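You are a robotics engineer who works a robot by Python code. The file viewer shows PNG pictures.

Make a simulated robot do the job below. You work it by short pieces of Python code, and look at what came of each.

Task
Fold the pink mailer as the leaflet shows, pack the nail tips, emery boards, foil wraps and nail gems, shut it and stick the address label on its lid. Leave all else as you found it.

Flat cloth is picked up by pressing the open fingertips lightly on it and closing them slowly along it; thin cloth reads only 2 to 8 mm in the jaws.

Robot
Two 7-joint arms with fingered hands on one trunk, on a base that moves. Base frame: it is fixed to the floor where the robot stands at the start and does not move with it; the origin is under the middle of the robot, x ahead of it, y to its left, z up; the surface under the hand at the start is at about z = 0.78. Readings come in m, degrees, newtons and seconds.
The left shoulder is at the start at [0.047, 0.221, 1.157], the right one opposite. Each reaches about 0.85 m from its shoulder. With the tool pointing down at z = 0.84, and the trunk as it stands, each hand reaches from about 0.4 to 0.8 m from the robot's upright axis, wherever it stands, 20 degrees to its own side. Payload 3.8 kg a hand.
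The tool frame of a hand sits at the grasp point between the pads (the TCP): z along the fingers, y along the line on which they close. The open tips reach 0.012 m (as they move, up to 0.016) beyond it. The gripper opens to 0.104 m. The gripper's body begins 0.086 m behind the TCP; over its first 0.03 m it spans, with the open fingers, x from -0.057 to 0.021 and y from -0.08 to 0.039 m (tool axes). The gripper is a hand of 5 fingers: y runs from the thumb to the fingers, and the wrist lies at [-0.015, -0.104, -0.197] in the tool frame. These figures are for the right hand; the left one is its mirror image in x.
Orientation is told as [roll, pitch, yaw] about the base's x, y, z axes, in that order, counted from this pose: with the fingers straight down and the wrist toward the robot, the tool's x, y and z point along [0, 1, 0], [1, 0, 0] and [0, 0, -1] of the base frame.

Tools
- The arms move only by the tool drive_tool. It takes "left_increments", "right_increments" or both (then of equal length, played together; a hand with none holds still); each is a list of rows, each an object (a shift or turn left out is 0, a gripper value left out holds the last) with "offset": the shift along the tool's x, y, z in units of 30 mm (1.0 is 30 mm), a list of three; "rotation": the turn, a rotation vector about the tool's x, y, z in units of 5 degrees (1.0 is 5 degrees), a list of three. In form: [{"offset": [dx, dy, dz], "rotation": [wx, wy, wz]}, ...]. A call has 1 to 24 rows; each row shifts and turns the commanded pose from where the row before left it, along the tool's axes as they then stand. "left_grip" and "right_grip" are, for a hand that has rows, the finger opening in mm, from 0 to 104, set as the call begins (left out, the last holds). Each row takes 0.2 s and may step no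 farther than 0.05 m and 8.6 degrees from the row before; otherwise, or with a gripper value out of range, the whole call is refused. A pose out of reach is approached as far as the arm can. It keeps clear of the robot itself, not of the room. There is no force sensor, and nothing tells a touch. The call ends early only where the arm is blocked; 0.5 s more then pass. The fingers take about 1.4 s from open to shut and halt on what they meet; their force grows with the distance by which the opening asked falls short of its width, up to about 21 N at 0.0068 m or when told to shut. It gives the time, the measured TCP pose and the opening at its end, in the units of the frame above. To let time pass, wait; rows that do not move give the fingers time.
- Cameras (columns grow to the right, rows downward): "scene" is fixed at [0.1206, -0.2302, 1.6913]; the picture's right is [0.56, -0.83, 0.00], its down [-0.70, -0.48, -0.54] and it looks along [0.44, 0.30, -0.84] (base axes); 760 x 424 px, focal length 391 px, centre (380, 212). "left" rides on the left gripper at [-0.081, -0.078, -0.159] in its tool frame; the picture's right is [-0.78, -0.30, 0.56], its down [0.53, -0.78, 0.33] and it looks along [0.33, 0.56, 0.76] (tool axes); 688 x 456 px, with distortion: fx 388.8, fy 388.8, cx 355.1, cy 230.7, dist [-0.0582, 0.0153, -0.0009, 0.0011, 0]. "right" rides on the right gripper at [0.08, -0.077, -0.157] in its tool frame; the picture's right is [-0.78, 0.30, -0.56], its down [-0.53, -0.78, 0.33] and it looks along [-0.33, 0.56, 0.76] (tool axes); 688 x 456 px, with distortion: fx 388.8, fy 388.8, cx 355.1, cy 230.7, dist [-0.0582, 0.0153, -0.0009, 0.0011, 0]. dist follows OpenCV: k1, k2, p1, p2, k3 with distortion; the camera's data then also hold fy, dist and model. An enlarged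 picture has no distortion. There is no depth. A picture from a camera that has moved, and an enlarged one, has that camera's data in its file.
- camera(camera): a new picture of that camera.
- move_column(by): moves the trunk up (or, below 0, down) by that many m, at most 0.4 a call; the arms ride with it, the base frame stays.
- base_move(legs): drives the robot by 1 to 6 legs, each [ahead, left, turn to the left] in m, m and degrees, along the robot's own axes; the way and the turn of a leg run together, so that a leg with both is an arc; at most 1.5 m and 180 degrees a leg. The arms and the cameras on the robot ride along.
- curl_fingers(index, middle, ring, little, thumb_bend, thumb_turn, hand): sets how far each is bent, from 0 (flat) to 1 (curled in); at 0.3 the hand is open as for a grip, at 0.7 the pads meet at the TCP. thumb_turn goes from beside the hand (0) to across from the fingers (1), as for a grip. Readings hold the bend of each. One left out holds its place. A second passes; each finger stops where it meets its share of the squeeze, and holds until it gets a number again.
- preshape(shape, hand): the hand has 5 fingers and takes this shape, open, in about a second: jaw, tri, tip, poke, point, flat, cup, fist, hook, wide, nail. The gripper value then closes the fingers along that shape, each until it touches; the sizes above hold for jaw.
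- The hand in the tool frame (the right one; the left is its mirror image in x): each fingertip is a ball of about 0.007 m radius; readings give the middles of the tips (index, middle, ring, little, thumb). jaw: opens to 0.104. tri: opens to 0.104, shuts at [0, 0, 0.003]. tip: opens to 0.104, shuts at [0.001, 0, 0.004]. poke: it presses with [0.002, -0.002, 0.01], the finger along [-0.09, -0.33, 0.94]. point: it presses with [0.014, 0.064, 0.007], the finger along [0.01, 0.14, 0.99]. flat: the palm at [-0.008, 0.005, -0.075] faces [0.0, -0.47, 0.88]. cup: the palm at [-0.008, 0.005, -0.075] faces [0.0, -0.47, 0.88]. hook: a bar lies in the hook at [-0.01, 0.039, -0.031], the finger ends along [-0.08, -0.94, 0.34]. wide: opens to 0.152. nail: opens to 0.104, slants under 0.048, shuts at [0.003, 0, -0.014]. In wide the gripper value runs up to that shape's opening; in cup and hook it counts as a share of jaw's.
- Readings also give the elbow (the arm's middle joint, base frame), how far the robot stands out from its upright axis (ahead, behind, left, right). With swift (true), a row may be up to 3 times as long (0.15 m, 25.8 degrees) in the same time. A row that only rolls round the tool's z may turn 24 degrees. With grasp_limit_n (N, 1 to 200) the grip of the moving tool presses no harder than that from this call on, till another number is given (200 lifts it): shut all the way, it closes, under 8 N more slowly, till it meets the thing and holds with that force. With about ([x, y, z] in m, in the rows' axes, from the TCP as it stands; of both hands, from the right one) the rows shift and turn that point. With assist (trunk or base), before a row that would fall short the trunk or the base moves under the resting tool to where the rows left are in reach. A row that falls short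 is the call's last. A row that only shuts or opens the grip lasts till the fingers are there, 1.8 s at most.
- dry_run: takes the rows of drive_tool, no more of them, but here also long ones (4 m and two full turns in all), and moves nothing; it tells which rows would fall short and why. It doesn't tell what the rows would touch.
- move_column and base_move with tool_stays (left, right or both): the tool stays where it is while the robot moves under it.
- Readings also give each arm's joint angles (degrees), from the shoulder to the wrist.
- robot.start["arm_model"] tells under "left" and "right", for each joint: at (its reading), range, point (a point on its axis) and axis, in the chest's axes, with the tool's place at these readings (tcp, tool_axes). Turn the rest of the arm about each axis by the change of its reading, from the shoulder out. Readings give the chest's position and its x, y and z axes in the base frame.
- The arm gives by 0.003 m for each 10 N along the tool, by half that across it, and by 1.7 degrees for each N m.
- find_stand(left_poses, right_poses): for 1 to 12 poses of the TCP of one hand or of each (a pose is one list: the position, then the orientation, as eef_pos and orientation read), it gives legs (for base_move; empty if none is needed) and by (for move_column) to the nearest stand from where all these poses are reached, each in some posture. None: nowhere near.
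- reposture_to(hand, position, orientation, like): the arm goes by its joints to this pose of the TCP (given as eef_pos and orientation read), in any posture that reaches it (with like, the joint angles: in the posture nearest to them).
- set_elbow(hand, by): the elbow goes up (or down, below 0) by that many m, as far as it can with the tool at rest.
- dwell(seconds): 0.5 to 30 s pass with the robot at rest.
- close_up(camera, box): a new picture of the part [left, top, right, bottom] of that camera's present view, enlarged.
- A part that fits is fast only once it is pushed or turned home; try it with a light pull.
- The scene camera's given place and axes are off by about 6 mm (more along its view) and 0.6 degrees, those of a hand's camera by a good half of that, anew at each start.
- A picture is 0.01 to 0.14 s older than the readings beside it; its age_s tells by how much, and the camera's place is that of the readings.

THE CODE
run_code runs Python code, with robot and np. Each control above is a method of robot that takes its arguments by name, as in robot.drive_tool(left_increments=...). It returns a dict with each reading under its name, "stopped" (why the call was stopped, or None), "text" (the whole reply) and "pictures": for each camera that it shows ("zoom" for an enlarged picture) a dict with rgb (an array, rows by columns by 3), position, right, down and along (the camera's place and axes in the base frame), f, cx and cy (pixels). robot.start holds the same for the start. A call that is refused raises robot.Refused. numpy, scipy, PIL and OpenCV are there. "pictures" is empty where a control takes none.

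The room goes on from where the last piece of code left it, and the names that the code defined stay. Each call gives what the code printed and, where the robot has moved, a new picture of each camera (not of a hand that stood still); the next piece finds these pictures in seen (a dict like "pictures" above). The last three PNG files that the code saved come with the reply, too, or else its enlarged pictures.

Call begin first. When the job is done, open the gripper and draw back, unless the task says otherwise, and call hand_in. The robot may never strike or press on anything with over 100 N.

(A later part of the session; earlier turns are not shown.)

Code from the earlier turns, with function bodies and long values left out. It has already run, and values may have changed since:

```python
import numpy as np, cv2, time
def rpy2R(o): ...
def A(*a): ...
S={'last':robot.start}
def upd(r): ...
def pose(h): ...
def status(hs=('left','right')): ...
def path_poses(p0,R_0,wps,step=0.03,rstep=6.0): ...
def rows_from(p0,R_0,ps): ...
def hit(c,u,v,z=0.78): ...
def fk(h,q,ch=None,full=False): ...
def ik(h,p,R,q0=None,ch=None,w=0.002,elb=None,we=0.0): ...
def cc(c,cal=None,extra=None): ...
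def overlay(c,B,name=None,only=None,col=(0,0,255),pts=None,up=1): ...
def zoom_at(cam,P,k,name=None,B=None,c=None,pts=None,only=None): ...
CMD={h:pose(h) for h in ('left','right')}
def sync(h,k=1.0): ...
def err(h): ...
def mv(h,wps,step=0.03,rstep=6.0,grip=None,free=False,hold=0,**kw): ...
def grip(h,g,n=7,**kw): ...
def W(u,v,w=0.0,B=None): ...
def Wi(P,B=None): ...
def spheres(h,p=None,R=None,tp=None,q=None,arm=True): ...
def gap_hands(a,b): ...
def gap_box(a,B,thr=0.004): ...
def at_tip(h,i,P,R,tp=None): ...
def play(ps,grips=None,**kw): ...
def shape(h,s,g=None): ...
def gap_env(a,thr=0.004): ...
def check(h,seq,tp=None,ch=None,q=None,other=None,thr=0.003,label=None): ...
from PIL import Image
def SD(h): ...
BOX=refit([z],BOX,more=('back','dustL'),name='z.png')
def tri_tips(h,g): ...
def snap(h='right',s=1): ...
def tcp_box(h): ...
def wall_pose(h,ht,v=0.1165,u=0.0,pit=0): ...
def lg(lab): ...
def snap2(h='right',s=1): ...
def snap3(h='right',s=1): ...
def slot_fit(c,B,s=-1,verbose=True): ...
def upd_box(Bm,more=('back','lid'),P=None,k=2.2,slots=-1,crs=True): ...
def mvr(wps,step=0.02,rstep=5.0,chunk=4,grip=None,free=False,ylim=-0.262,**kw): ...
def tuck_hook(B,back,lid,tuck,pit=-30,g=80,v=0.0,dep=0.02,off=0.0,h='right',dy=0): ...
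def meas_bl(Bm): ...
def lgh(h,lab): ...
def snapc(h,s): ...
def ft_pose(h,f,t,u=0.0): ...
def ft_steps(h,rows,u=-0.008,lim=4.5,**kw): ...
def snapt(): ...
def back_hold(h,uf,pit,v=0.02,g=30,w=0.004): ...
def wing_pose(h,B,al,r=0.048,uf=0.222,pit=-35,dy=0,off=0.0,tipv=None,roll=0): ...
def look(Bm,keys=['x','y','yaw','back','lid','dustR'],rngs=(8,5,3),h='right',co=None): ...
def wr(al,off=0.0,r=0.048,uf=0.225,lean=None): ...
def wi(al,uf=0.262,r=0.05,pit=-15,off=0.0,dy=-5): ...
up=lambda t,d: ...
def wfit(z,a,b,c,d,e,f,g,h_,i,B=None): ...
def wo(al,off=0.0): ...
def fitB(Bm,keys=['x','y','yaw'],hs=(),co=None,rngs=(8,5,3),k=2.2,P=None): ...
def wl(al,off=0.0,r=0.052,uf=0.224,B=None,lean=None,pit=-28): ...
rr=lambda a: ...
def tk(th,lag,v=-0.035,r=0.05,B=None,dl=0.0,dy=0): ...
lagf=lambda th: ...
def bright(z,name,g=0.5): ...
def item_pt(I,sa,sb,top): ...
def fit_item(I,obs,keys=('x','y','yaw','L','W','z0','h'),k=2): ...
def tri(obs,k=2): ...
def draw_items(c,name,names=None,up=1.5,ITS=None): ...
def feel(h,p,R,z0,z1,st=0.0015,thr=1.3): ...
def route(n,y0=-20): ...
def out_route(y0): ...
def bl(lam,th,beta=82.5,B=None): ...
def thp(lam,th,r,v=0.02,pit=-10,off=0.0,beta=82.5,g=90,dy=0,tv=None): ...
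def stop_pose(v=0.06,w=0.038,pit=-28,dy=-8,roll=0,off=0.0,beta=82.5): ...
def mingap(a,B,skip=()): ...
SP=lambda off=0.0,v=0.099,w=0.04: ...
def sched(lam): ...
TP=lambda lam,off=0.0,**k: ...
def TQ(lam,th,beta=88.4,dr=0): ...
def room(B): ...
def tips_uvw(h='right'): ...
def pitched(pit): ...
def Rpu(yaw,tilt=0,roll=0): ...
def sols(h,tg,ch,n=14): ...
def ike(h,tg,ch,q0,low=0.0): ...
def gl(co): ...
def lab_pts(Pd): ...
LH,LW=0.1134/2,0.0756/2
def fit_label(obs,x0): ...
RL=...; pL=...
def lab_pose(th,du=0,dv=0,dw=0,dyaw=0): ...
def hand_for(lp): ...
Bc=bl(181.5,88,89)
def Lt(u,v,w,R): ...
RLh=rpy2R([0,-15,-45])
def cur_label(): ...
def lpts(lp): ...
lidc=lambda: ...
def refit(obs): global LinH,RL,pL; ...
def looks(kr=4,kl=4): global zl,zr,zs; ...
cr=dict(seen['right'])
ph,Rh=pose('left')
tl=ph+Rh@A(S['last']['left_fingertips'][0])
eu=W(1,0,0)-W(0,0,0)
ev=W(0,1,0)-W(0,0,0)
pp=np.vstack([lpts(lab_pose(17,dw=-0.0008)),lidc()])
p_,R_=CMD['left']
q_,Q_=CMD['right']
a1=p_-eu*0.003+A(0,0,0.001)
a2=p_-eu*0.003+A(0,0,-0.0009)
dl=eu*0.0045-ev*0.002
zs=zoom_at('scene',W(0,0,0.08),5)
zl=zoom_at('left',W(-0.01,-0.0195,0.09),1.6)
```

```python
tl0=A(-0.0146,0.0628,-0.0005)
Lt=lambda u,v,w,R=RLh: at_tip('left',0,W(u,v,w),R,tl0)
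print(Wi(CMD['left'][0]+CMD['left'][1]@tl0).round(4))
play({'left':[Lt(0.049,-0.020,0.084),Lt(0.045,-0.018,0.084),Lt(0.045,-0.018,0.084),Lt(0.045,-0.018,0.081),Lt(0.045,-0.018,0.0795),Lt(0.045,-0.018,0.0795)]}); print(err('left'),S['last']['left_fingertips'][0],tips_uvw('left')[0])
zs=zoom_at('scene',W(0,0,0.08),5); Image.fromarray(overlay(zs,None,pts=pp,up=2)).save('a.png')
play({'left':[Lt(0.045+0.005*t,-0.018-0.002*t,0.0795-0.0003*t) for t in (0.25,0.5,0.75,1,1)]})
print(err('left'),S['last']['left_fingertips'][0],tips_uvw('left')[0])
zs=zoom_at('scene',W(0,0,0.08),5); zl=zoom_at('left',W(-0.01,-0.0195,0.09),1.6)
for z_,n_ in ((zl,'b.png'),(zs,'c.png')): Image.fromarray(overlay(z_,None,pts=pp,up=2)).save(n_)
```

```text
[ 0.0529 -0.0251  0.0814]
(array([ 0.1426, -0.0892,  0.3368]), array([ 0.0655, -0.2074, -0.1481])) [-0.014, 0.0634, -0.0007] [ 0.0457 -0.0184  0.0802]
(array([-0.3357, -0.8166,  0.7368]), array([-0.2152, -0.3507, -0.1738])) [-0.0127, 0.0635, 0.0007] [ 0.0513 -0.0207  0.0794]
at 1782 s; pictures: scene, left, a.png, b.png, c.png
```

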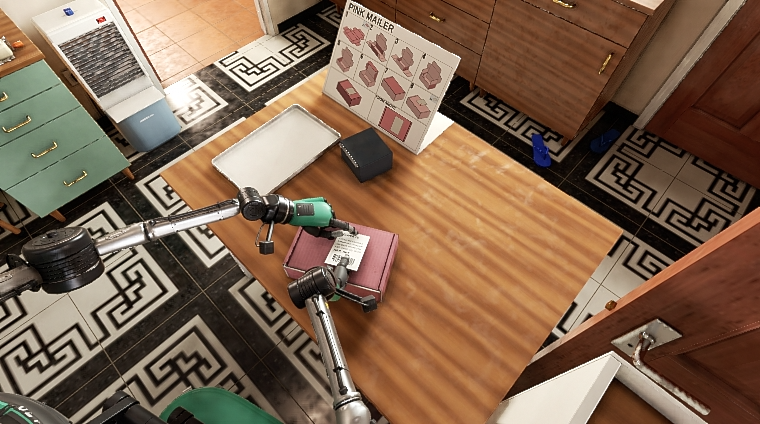

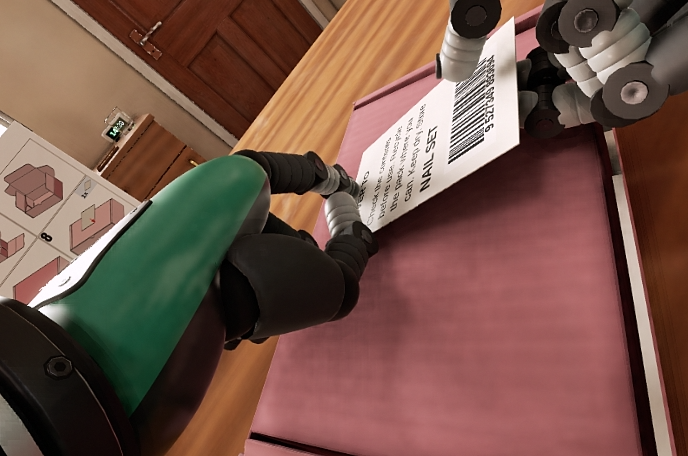

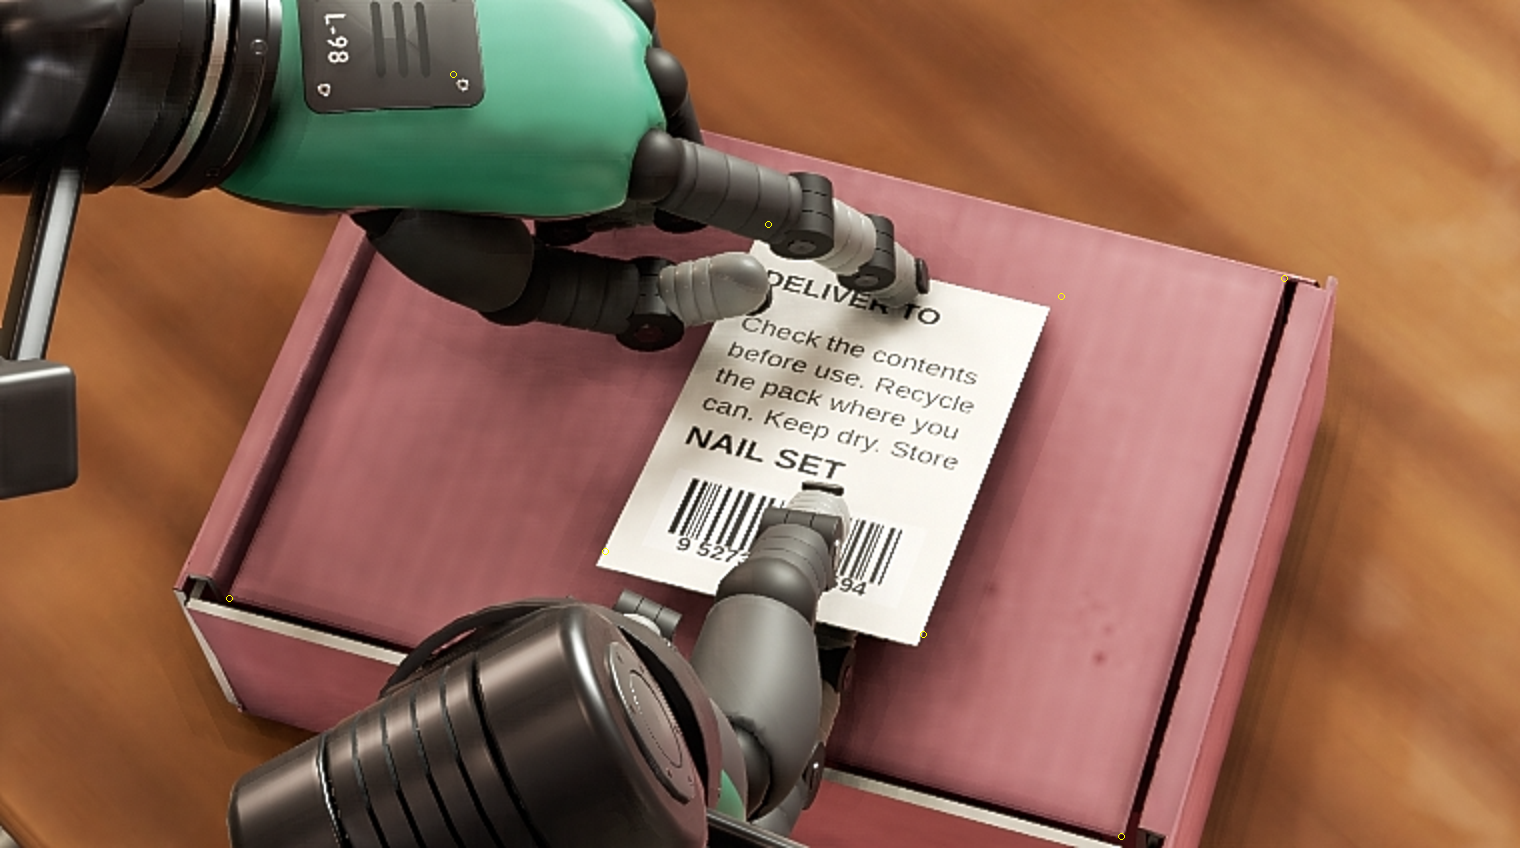

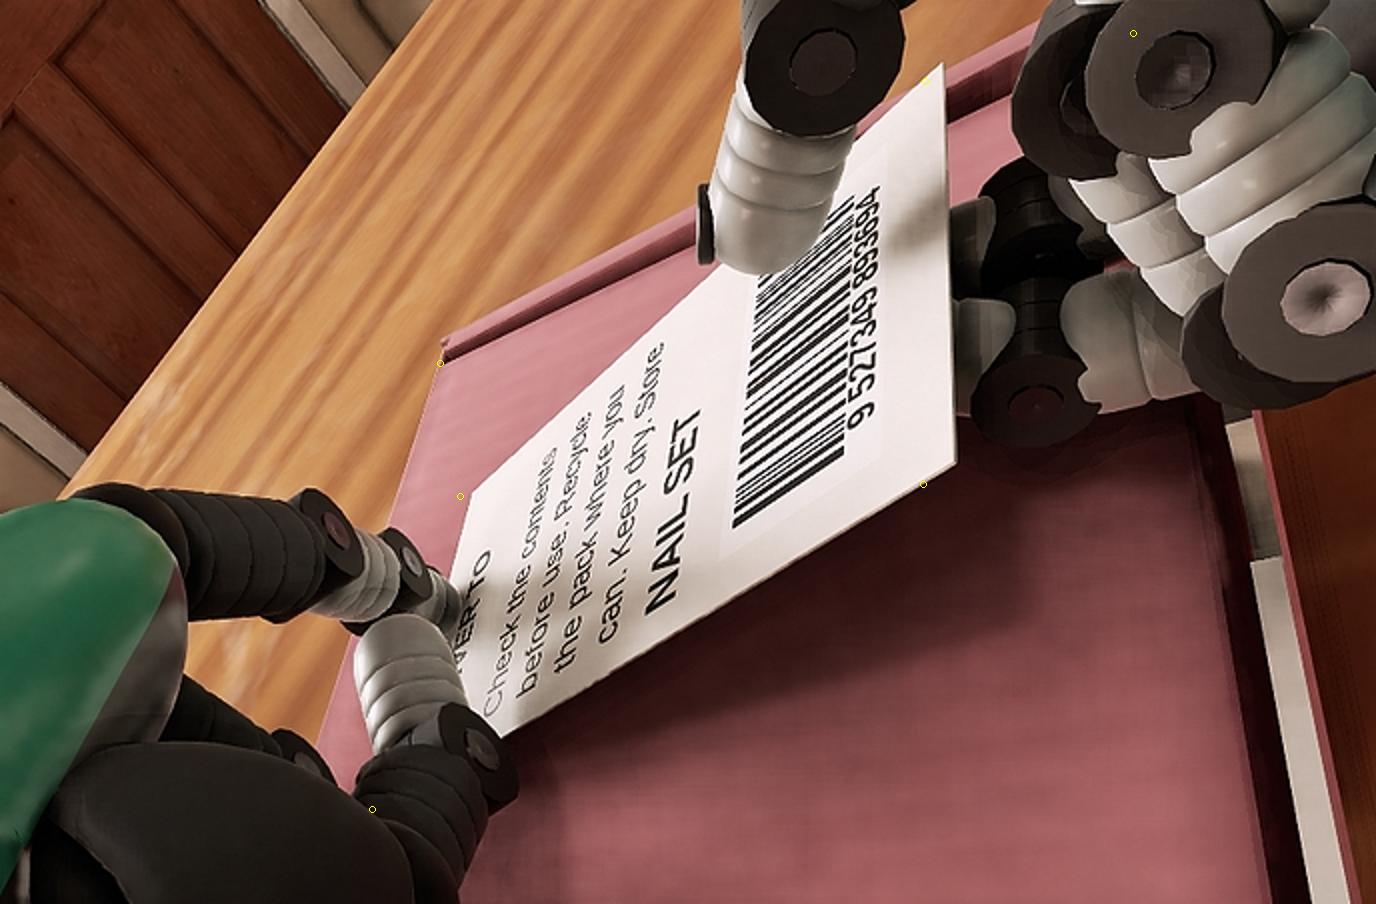

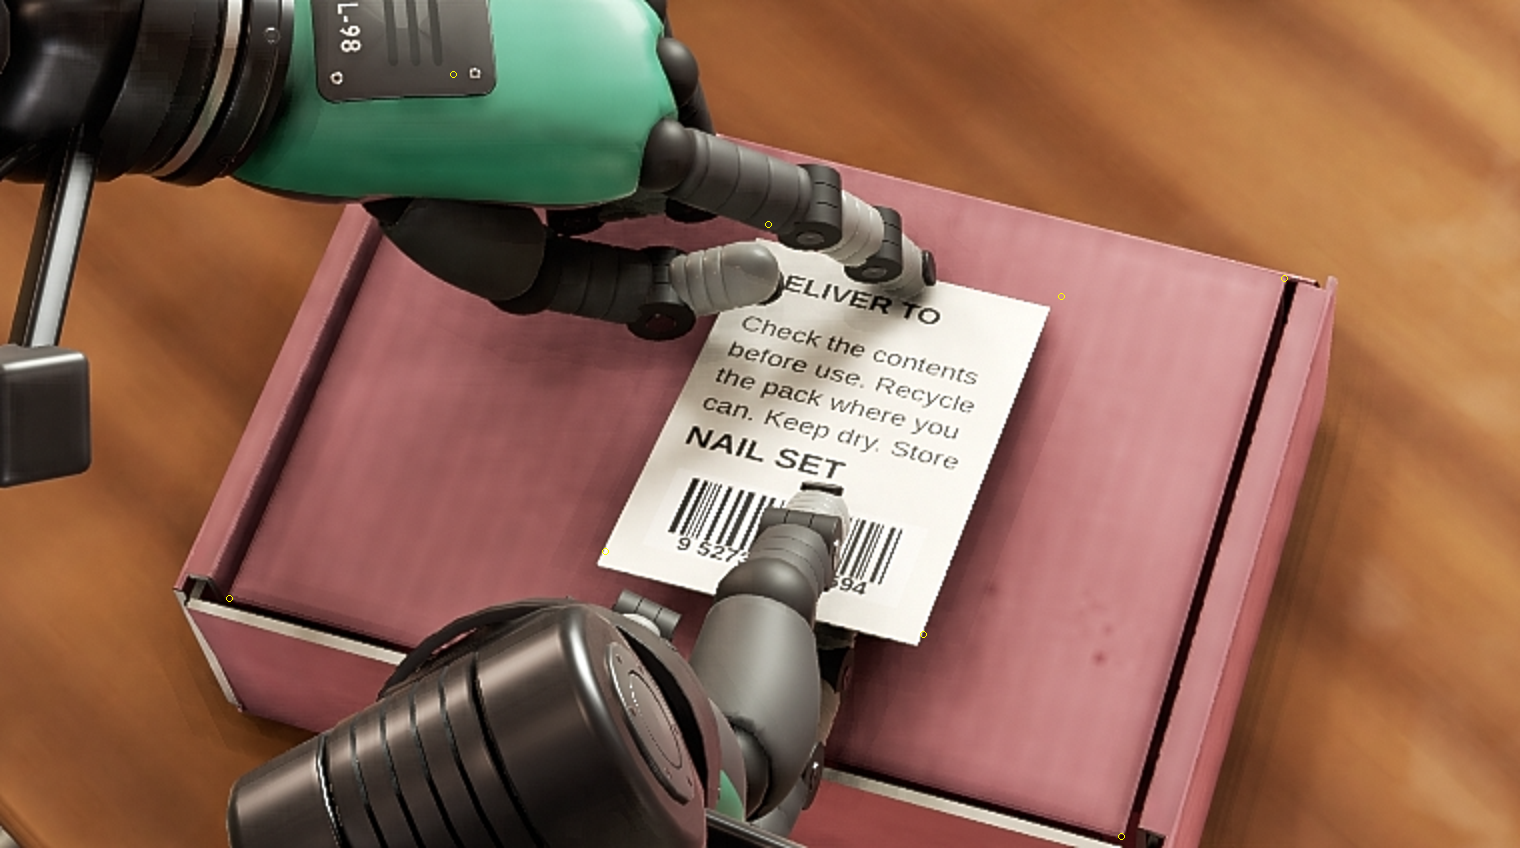

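```python
play({'left':[Lt(0.0485,-0.0195,0.0785)]*2}); print(err('left'))
q_,Q_=CMD['right']
w=[(q_-eu*0.012+A(0,0,0.001),Q_),(q_-eu*0.028+A(0,0,0.000),Q_)]
check('right',[(i,t,Bc) for i,t in enumerate(w)],thr=0.015)
mv('right',w,step=0.003,hold=2)
print(err('right'),S['last']['right_elbow'])
lflat=lambda: np.array([W(LH,-0.0195+LW,0.0715),W(LH,-0.0195-LW,0.0715),W(-LH,-0.0195-LW,0.068),W(-LH,-0.0195+LW,0.068)])
pp=np.vstack([lflat(),lidc()])
zs=zoom_at('scene',W(0,0,0.08),5); zl=zoom_at('left',W(-0.01,-0.0195,0.08),1.6)
for z_,n_ in ((zl,'b.png'),(zs,'c.png')): Image.fromarray(overlay(z_,None,pts=pp,up=2)).save(n_)
```

```text
(array([-1.1546, -0.1038, -0.2632]), array([-0.0732, -0.2097,  0.0261]))
0 [  69.   55.  -80.  105.   56.  -58. -133.]  elb [ 0.04 -0.26  1.12]  [] ['front:middle2(out) 7', 'lid:middle2(out) 10', 'tuck:middle2(out) 10']
1 [  68.   58.  -80.  108.   55.  -58. -131.]  elb [ 0.04 -0.27  1.12]  [] ['front:middle2(out) 10']
(array([ 0.4411, -0.1454,  0.8674]), array([-0.0234,  0.0951, -0.2318])) [0.0372, -0.2717, 1.1241]
at 1785 s; pictures: scene, right, b.png, c.png
```

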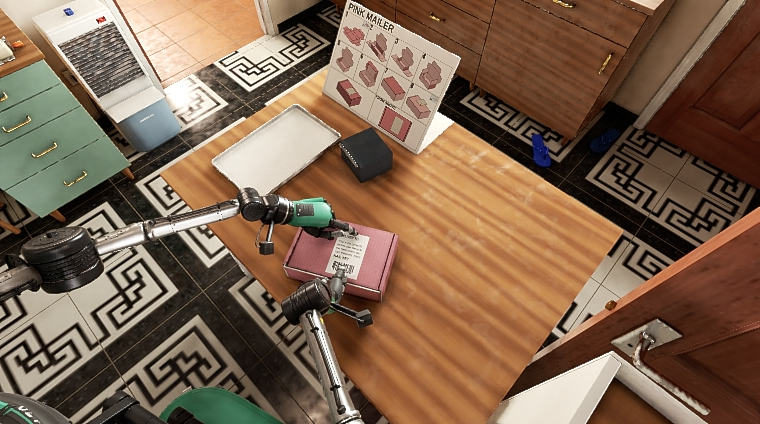

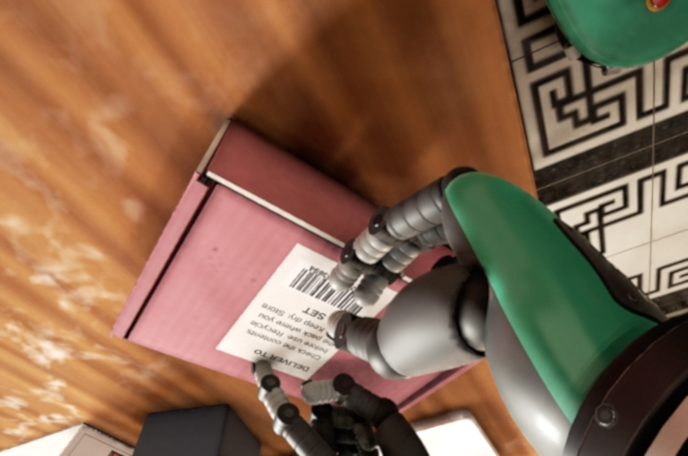

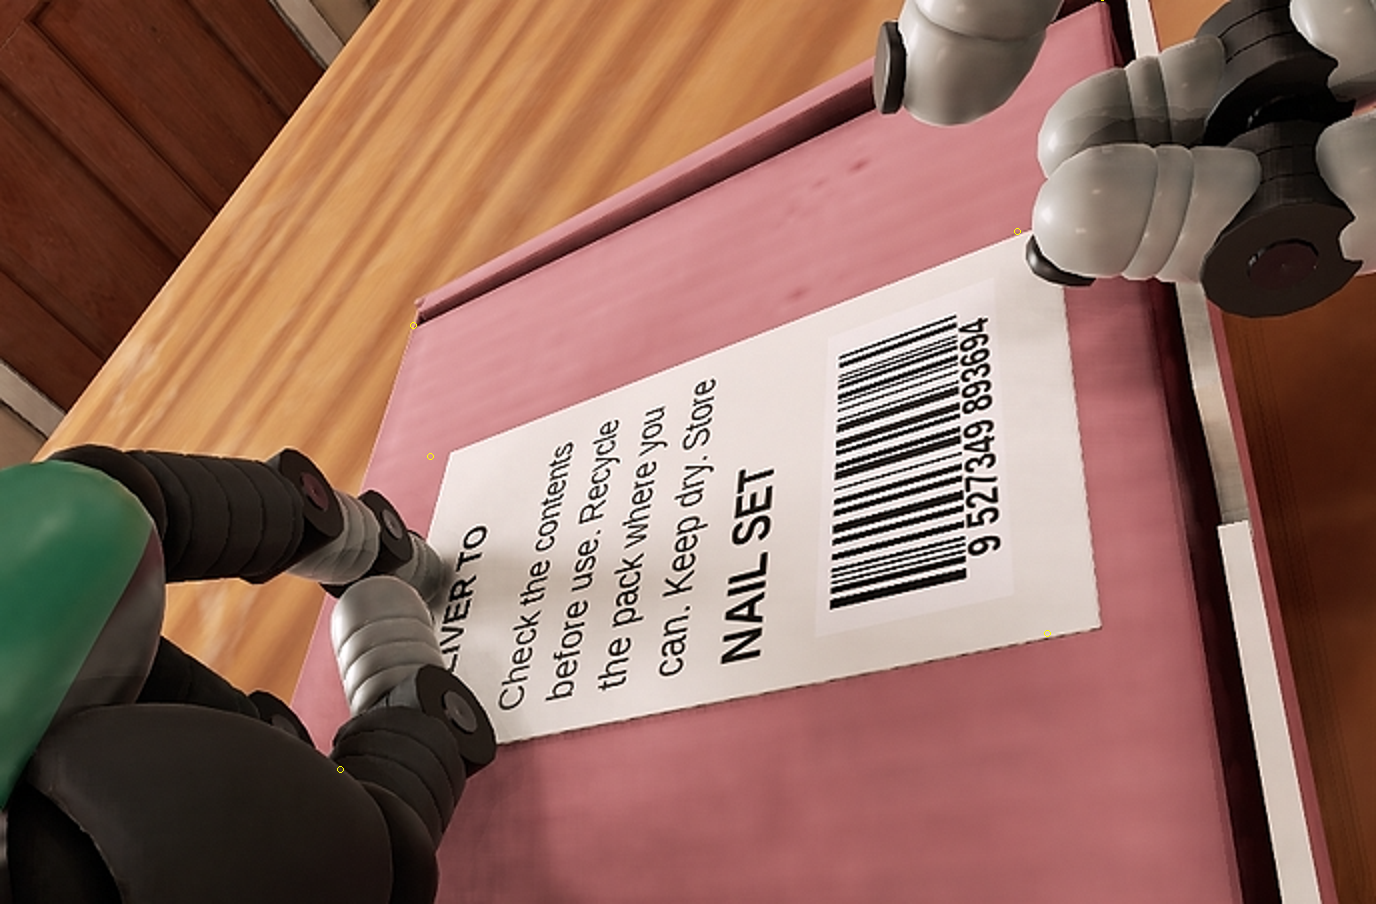

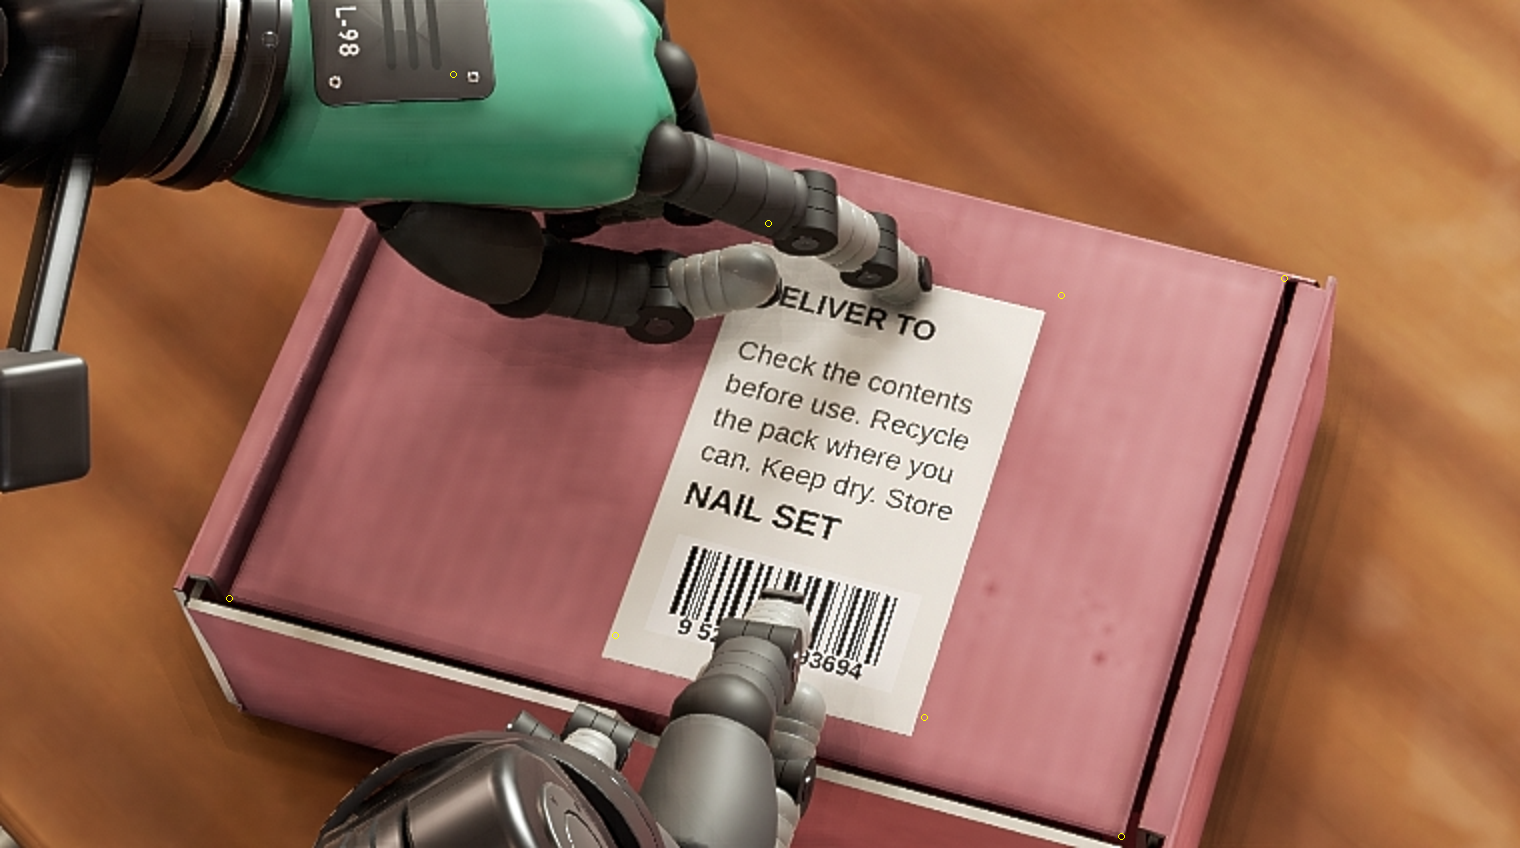

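```python
for n,a_,b_ in [('fr',(450,451),(1045,312)),('nl',(1100,627),(602,656))]:
    q,res=tri([(zl,a_),(zs,b_)]); print(n,Wi(q).round(4),res)
k5=cc(zs)
for n,px,w_ in [('fr',(1045,312),0.0715),('nr',(912,736),0.068),('nl',(602,656),0.068),('BR',(1285,279),0.072),('FL',(230,598),0.0675)]:
    print(n,Wi(hit(k5,px[0]/2,px[1]/2,BOX['z']+w_)).round(4))
upd(robot.set_elbow(hand='right',by=-0.07)); print(S['last']['right_elbow'],S['last']['right_joint angles']); sync('right')
q_,Q_=CMD['right']
mvr((q_+A(0,0,0.05)-ev*0.01,Q_),step=0.015)
mv('left',Lt(0.045,-0.0195,0.095),step=0.006)
status()
zs=zoom_at('scene',W(0,0,0.08),5); zl=zoom_at('left',W(-0.04,-0.0195,0.07),3)
for z_,n_ in ((zl,'b.png'),(zs,'c.png')): Image.fromarray(overlay(z_,None,pts=pp,up=2)).save(n_)
```

```text
fr [ 0.0503 -0.0551  0.0726] [-0.5  0.1  0.1  0.6]
nl [-0.0624  0.0194  0.0686] [ 0.2  0.   0.2 -0.4]
fr [ 0.0512 -0.0548  0.0715]
nr [-0.0618 -0.056   0.068 ]
nl [-0.0624  0.0196  0.068 ]
BR [ 0.0758 -0.1091  0.072 ]
FL [-0.072   0.1089  0.0675]
[0.0125, -0.2622, 1.061] [45.0, 52.3, -52.3, 108.6, 48.7, -68.2, -139.7]
elbow lowered -0.2664 -> [0.0028, -0.2437, 1.0294]
elbow min y -0.2664 [0.0028, -0.2437, 1.0294]
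left [0.4343, 0.1249, 0.8605] [0.3, -14.8, -45.1] open 0.0964 point J [68.1, 3.1, -70.4, 46.3, 75.9, -33.5, -22.4] elb [0.0513, 0.3949, 1.0773]
right [0.3625, 0.017, 0.9401] [-13.7, 64.5, -176.2] open 0.0069 tri J [36.6, 45.4, -33.0, 111.2, 46.9, -81.5, -147.8] elb [0.0032, -0.24, 1.0286]
t 1789.8 stopped None base [-0.2178, 0.1496, 7.5] chest [-0.2243, 0.1504, 1.2028]
at 1790 s; pictures: scene, right, left, b.png, c.png
```

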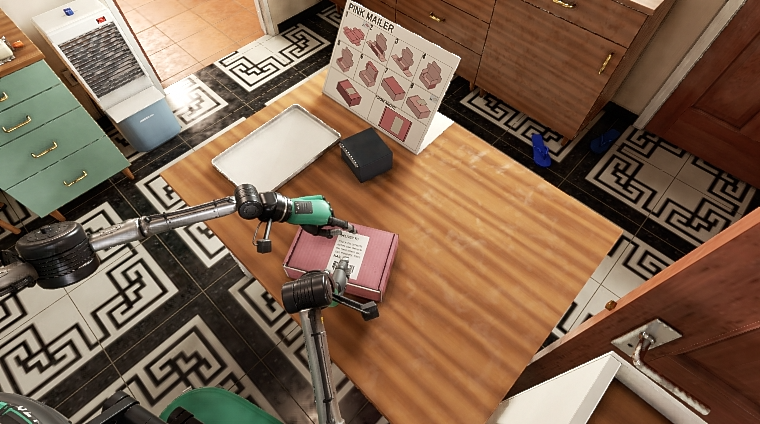

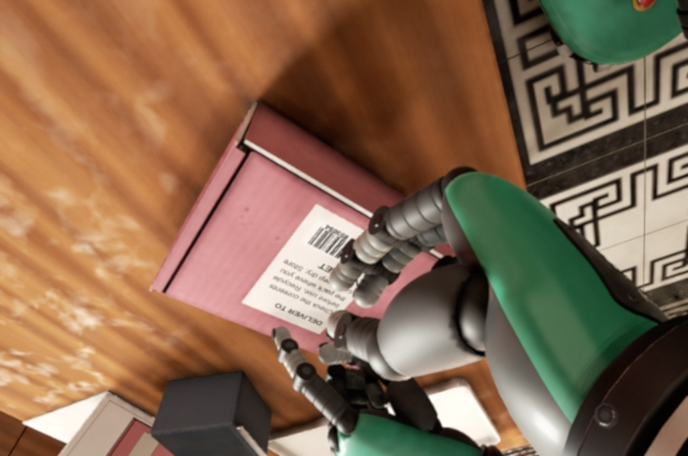

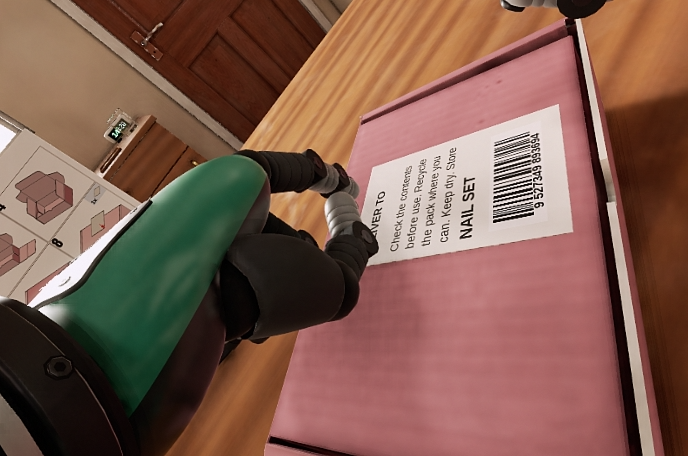

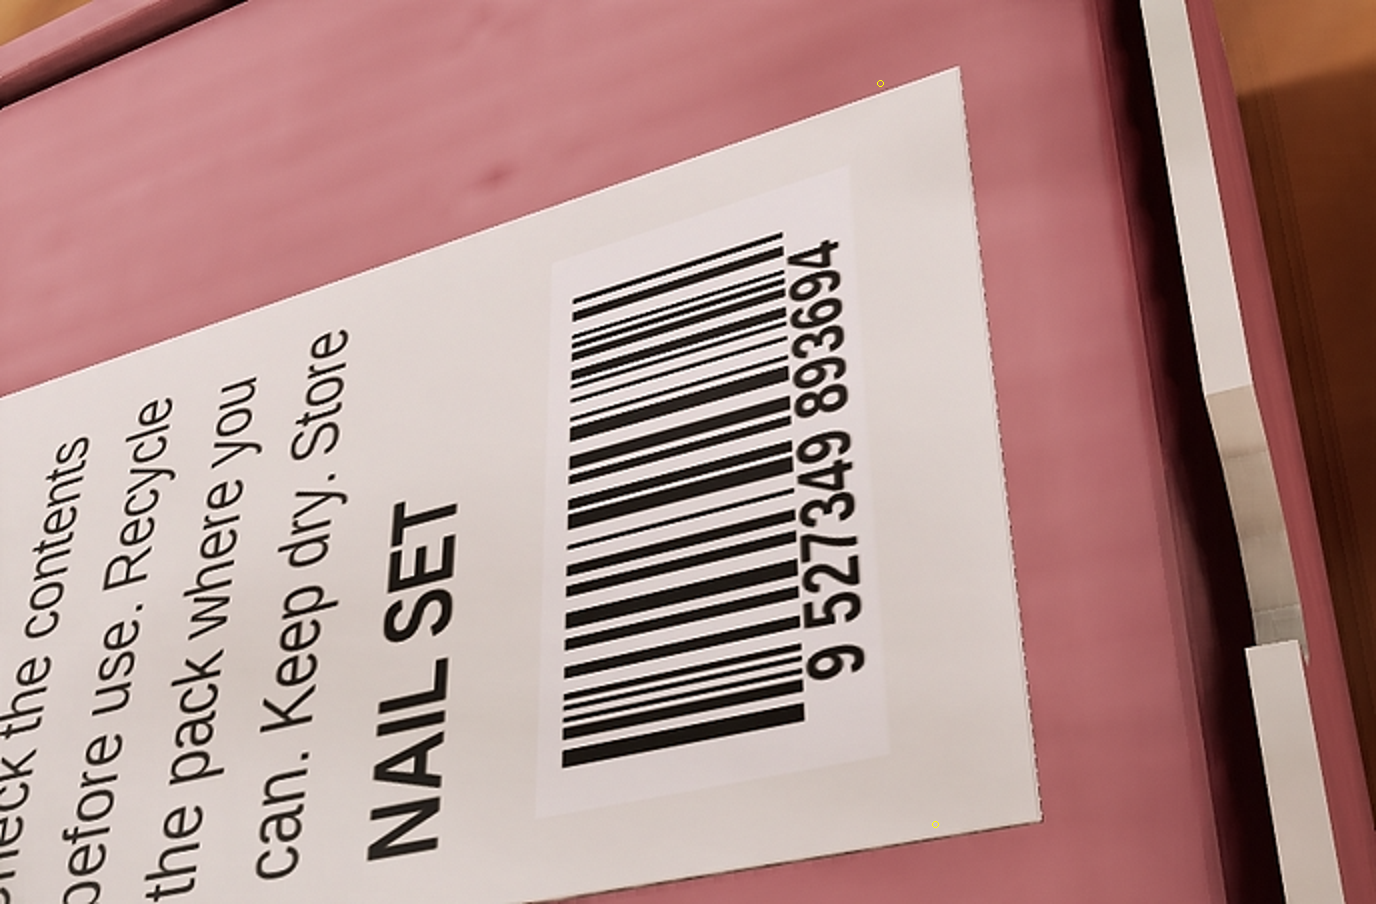

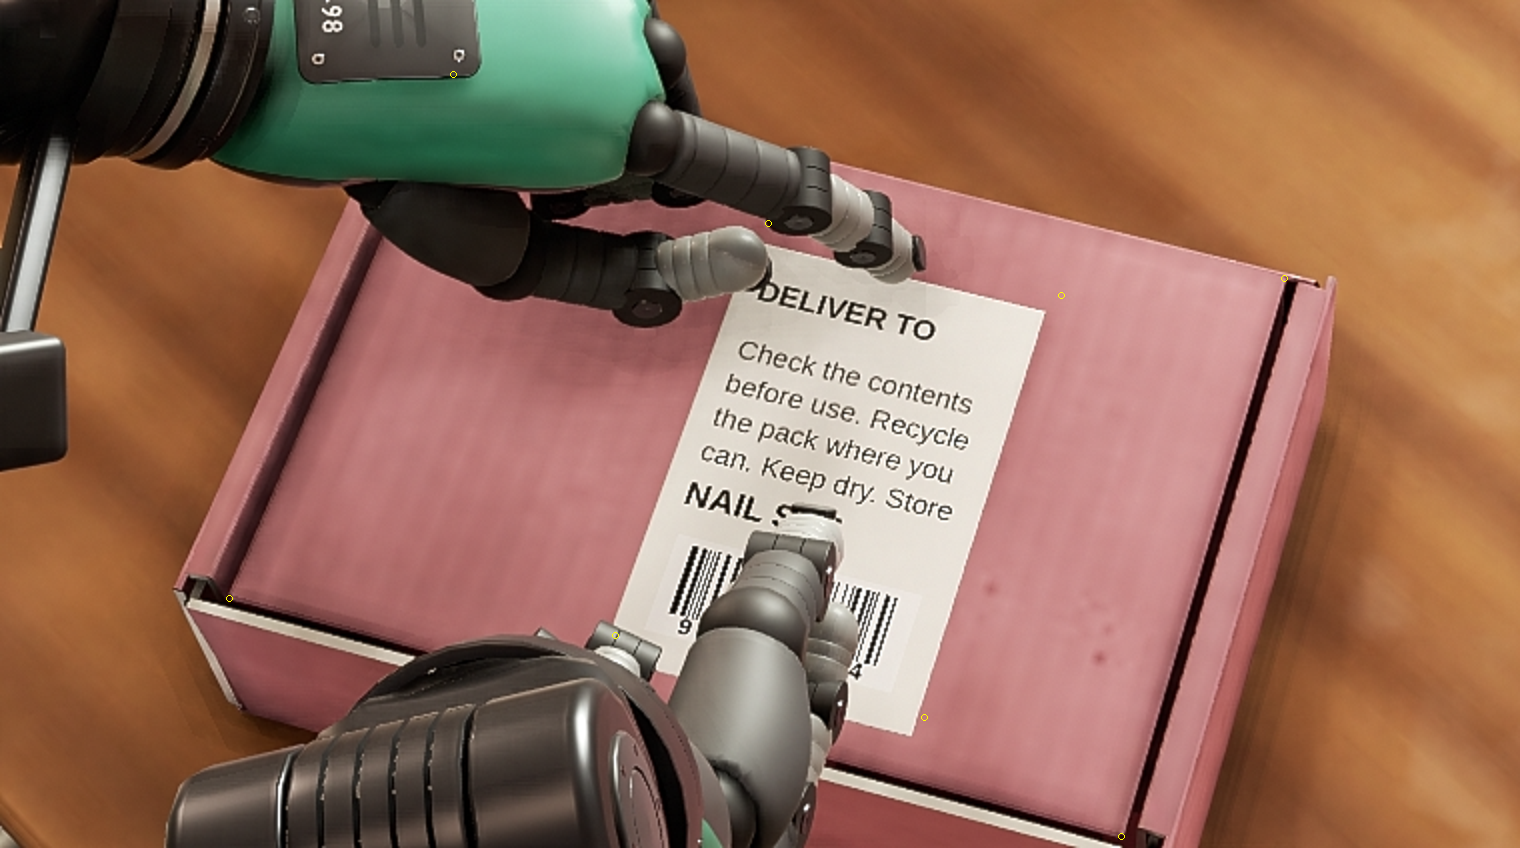

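```python
mv('left',[Lt(0.045,0.0,0.13),(A(0.42,0.28,0.95),rpy2R([0,-20,-35]))])
oth=spheres('left',q=A(S['last']['left_joint angles']))
park=(A(0.38,-0.09,0.98),rpy2R([0,-25,0]))
q0=A(S['last']['right_joint angles'])
q1,e,er,pts=ik('right',*park,A([18,35,-18,110,38,-42,20])); print(q1.round(0),e,er,pts[3])
seq=[]
for t in np.linspace(0,1,13)[1:]:
    q=q0+(q1-q0)*t; p,R,_,pp_=fk('right',q,None,True); p=p+A(0,0,0.03*np.sin(np.pi*t)); seq.append((p,R))
    a=spheres('right',p,R,q=q); print(p.round(3),q.round(0),'elb',a[1][-1].round(2),'minz',(a[1][:,2]-a[2]).min().round(3),gap_env(a),gap_box(a,Bc,0.03),gap_hands(a,oth))
seq[-1]=park
ps=path_poses(*CMD['right'],seq,0.03,8.0); print(len(ps))
r=robot.dry_run(right_increments=rows_from(*CMD['right'],ps[:24])); print(r['text'][:400])
```

```text
[ 14.  41.  -4. 118.  16. -63.  32.] 2.8929116192187007e-06 0.001748084413756334 [-0.0668 -0.2441  0.9849]
[0.368 0.002 0.952] [  35.   45.  -31.  112.   45.  -80. -133.] elb [-0.   -0.24  1.02] minz 0.921 [] [] (0.215, 'little1', 'thumb2')
[ 0.372 -0.013  0.962] [  33.   45.  -28.  112.   42.  -79. -118.] elb [-0.01 -0.24  1.02] minz 0.933 [] [] (0.214, 'little1', 'thumb2')
[ 0.373 -0.027  0.971] [  31.   44.  -26.  113.   39.  -77. -103.] elb [-0.01 -0.24  1.02] minz 0.942 [] [] (0.219, 'little1', 'thumb2')
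[ 0.372 -0.039  0.976] [ 29.  44. -23. 114.  37. -75. -88.] elb [-0.02 -0.24  1.01] minz 0.945 [] [] (0.226, 'little1', 'thumb2')
[ 0.371 -0.05   0.98 ] [ 27.  44. -21. 114.  34. -74. -73.] elb [-0.02 -0.24  1.01] minz 0.941 [] [] (0.232, 'ring1', 'thumb2')
[ 0.37  -0.059  0.982] [ 26.  43. -19. 115.  32. -72. -58.] elb [-0.03 -0.24  1.  ] minz 0.938 [] [] (0.239, 'middle1', 'thumb2')
[ 0.369 -0.066  0.982] [ 24.  43. -16. 115.  29. -71. -43.] elb [-0.03 -0.24  1.  ] minz 0.934 [] [] (0.245, 'index1', 'thumb2')
[ 0.369 -0.071  0.981] [ 22.  42. -14. 116.  26. -69. -28.] elb [-0.04 -0.24  1.  ] minz 0.931 [] [] (0.254, 'index1', 'thumb2')
[ 0.37  -0.075  0.979] [ 20.  42. -12. 117.  24. -67. -13.] elb [-0.05 -0.24  0.99] minz 0.927 [] [] (0.265, 'index1', 'index2')
[ 0.372 -0.08   0.978] [ 18.  42.  -9. 117.  21. -66.   2.] elb [-0.05 -0.24  0.99] minz 0.924 [] [] (0.254, 'cam', 'cam')
[ 0.376 -0.084  0.978] [ 16.  41.  -7. 118.  19. -64.  17.] elb [-0.06 -0.24  0.99] minz 0.921 [] [] (0.249, 'cam', 'cam')
[ 0.38 -0.09  0.98] [ 14.  41.  -4. 118.  16. -63.  32.] elb [-0.07 -0.24  0.98] minz 0.919 [] [] (0.253, 'cam', 'cam')
29
every row is in reach
right fingertips at the last pose, as now bent (base frame): [[0.378, -0.065, 0.973], [0.384, -0.078, 0.981], [0.352, -0.083, 1.037], [0.353, -0.091, 1.047], [0.362, -0.084, 0.973]]
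at 1792 s; pictures: scene, left
```

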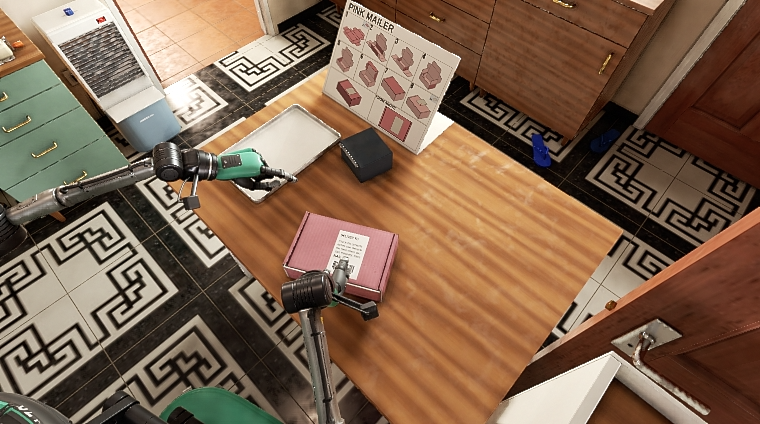

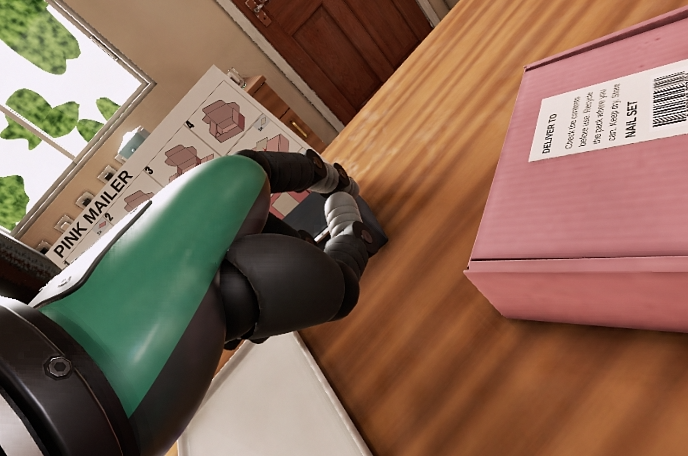

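```python
mvr(seq,step=0.03,rstep=8,chunk=4,ylim=-0.265)
status()
```

```text
elbow min y -0.2395 [-0.067, -0.124, 0.9275]
left [0.4189, 0.2783, 0.9475] [0.1, -19.7, -35.2] open 0.0964 point J [67.6, 33.1, -65.7, 79.2, 69.2, -36.7, -3.8] elb [0.0034, 0.5449, 1.0906]
right [0.3808, -0.0886, 0.9786] [-0.1, -25.3, 0.3] open 0.0069 tri J [15.1, 13.3, 9.1, 118.4, 9.8, -67.5, 4.3] elb [-0.067, -0.124, 0.9275]
t 1801.2 stopped None base [-0.2178, 0.1496, 7.5] chest [-0.224, 0.1501, 1.2026]
at 1801 s; pictures: scene, right
```

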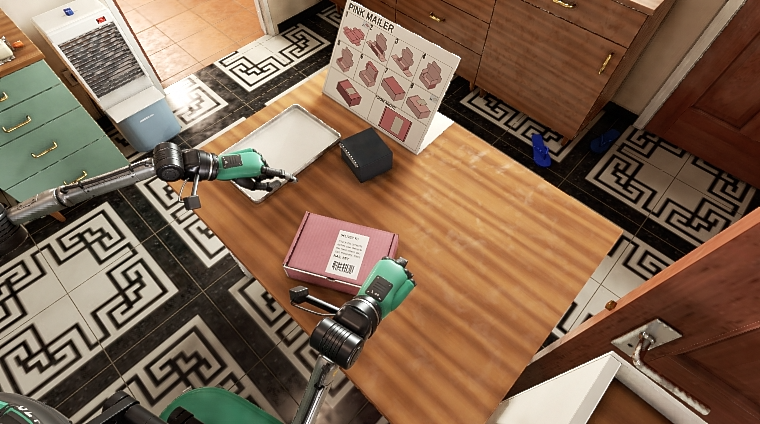

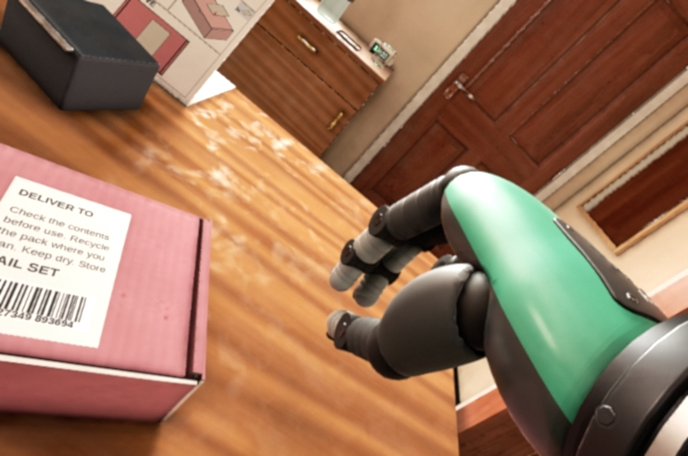

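```python
grip('right',40,3,grasp_limit_n=200)
shape('right','poke'); print(S['last']['right_fingertips'])
tp0=A(S['last']['right_fingertips'][0]); RRh=rpy2R([0,-18,15])
Rt=lambda u,v,h: at_tip('right',0,W(u,v,0.0701+0.0304*u+0.007+h),RRh,tp0)
check('right',[('c',Rt(-0.0055,-0.0177,0.002),Bc),('n',Rt(-0.05,0.009,0.002),Bc),('f',Rt(0.04,0.009,0.002),Bc)],other=oth,thr=0.02)
mvr([Rt(-0.0055,-0.0177,0.07),Rt(-0.0055,-0.0177,0.008)],step=0.02)
for h_ in (0.004,0.002,0.0005,-0.001,-0.0025):
    mv('right',Rt(-0.0055,-0.0177,h_),step=0.002,hold=1); print(h_,err('right')[0].round(1),S['last']['right_fingertips'][0],tips_uvw('right')[0])
zs=zoom_at('scene',W(0,0,0.08),5); zl=zoom_at('left',W(0.0,0.0,0.07),2)
for z_,n_ in ((zl,'b.png'),(zs,'c.png')): Image.fromarray(overlay(z_,None,pts=pp,up=2)).save(n_)
```

```text
[[0.0028, 0.0, 0.003], [-0.0097, -0.0039, -0.0467], [-0.0243, -0.0066, -0.0553], [-0.0364, -0.0084, -0.0614], [0.0066, -0.0029, -0.042]]
c [ 22.   5.  -5.  94.   8. -56.  -1.]  elb [-0.04 -0.07  0.93] (0.156, 'cam', 'cam') [] ['lid:index3(out) 2']
n [ 13.   4.  -7. 106.   5. -59.   1.]  elb [-0.08 -0.07  0.92] (0.154, 'cam', 'cam') [] ['front:index3(in) 19', 'lid:index3(out) 2', 'tuck:index3(in) 15']
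f [ 30.   1.  -8.  83.   4. -53.   1.]  elb [-0.01 -0.05  0.95] (0.113, 'cam', 'thumb1') [] ['lid:index3(out) 2']
elbow min y -0.1134 [-0.0328, -0.1042, 0.9362]
0.004 [-1.6  1.5 -0.1] [0.0017, 0.0011, 0.0031] [-0.0055 -0.017   0.0811]
0.002 [-0.2  0.6 -0.8] [0.0017, 0.0011, 0.0031] [-0.0045 -0.0183  0.0784]
0.0005 [-1.1  1.   0.1] [0.002, 0.0018, 0.0034] [-0.0044 -0.0174  0.0777]
-0.001 [0.2 1.  2. ] [0.0027, 0.0008, 0.0018] [-0.0046 -0.017   0.0793]
-0.0025 [-0.8  1.5  3.3] [0.0027, 0.0008, 0.0018] [-0.0054 -0.0162  0.0791]
at 1813 s; pictures: scene, right, b.png, c.png
```

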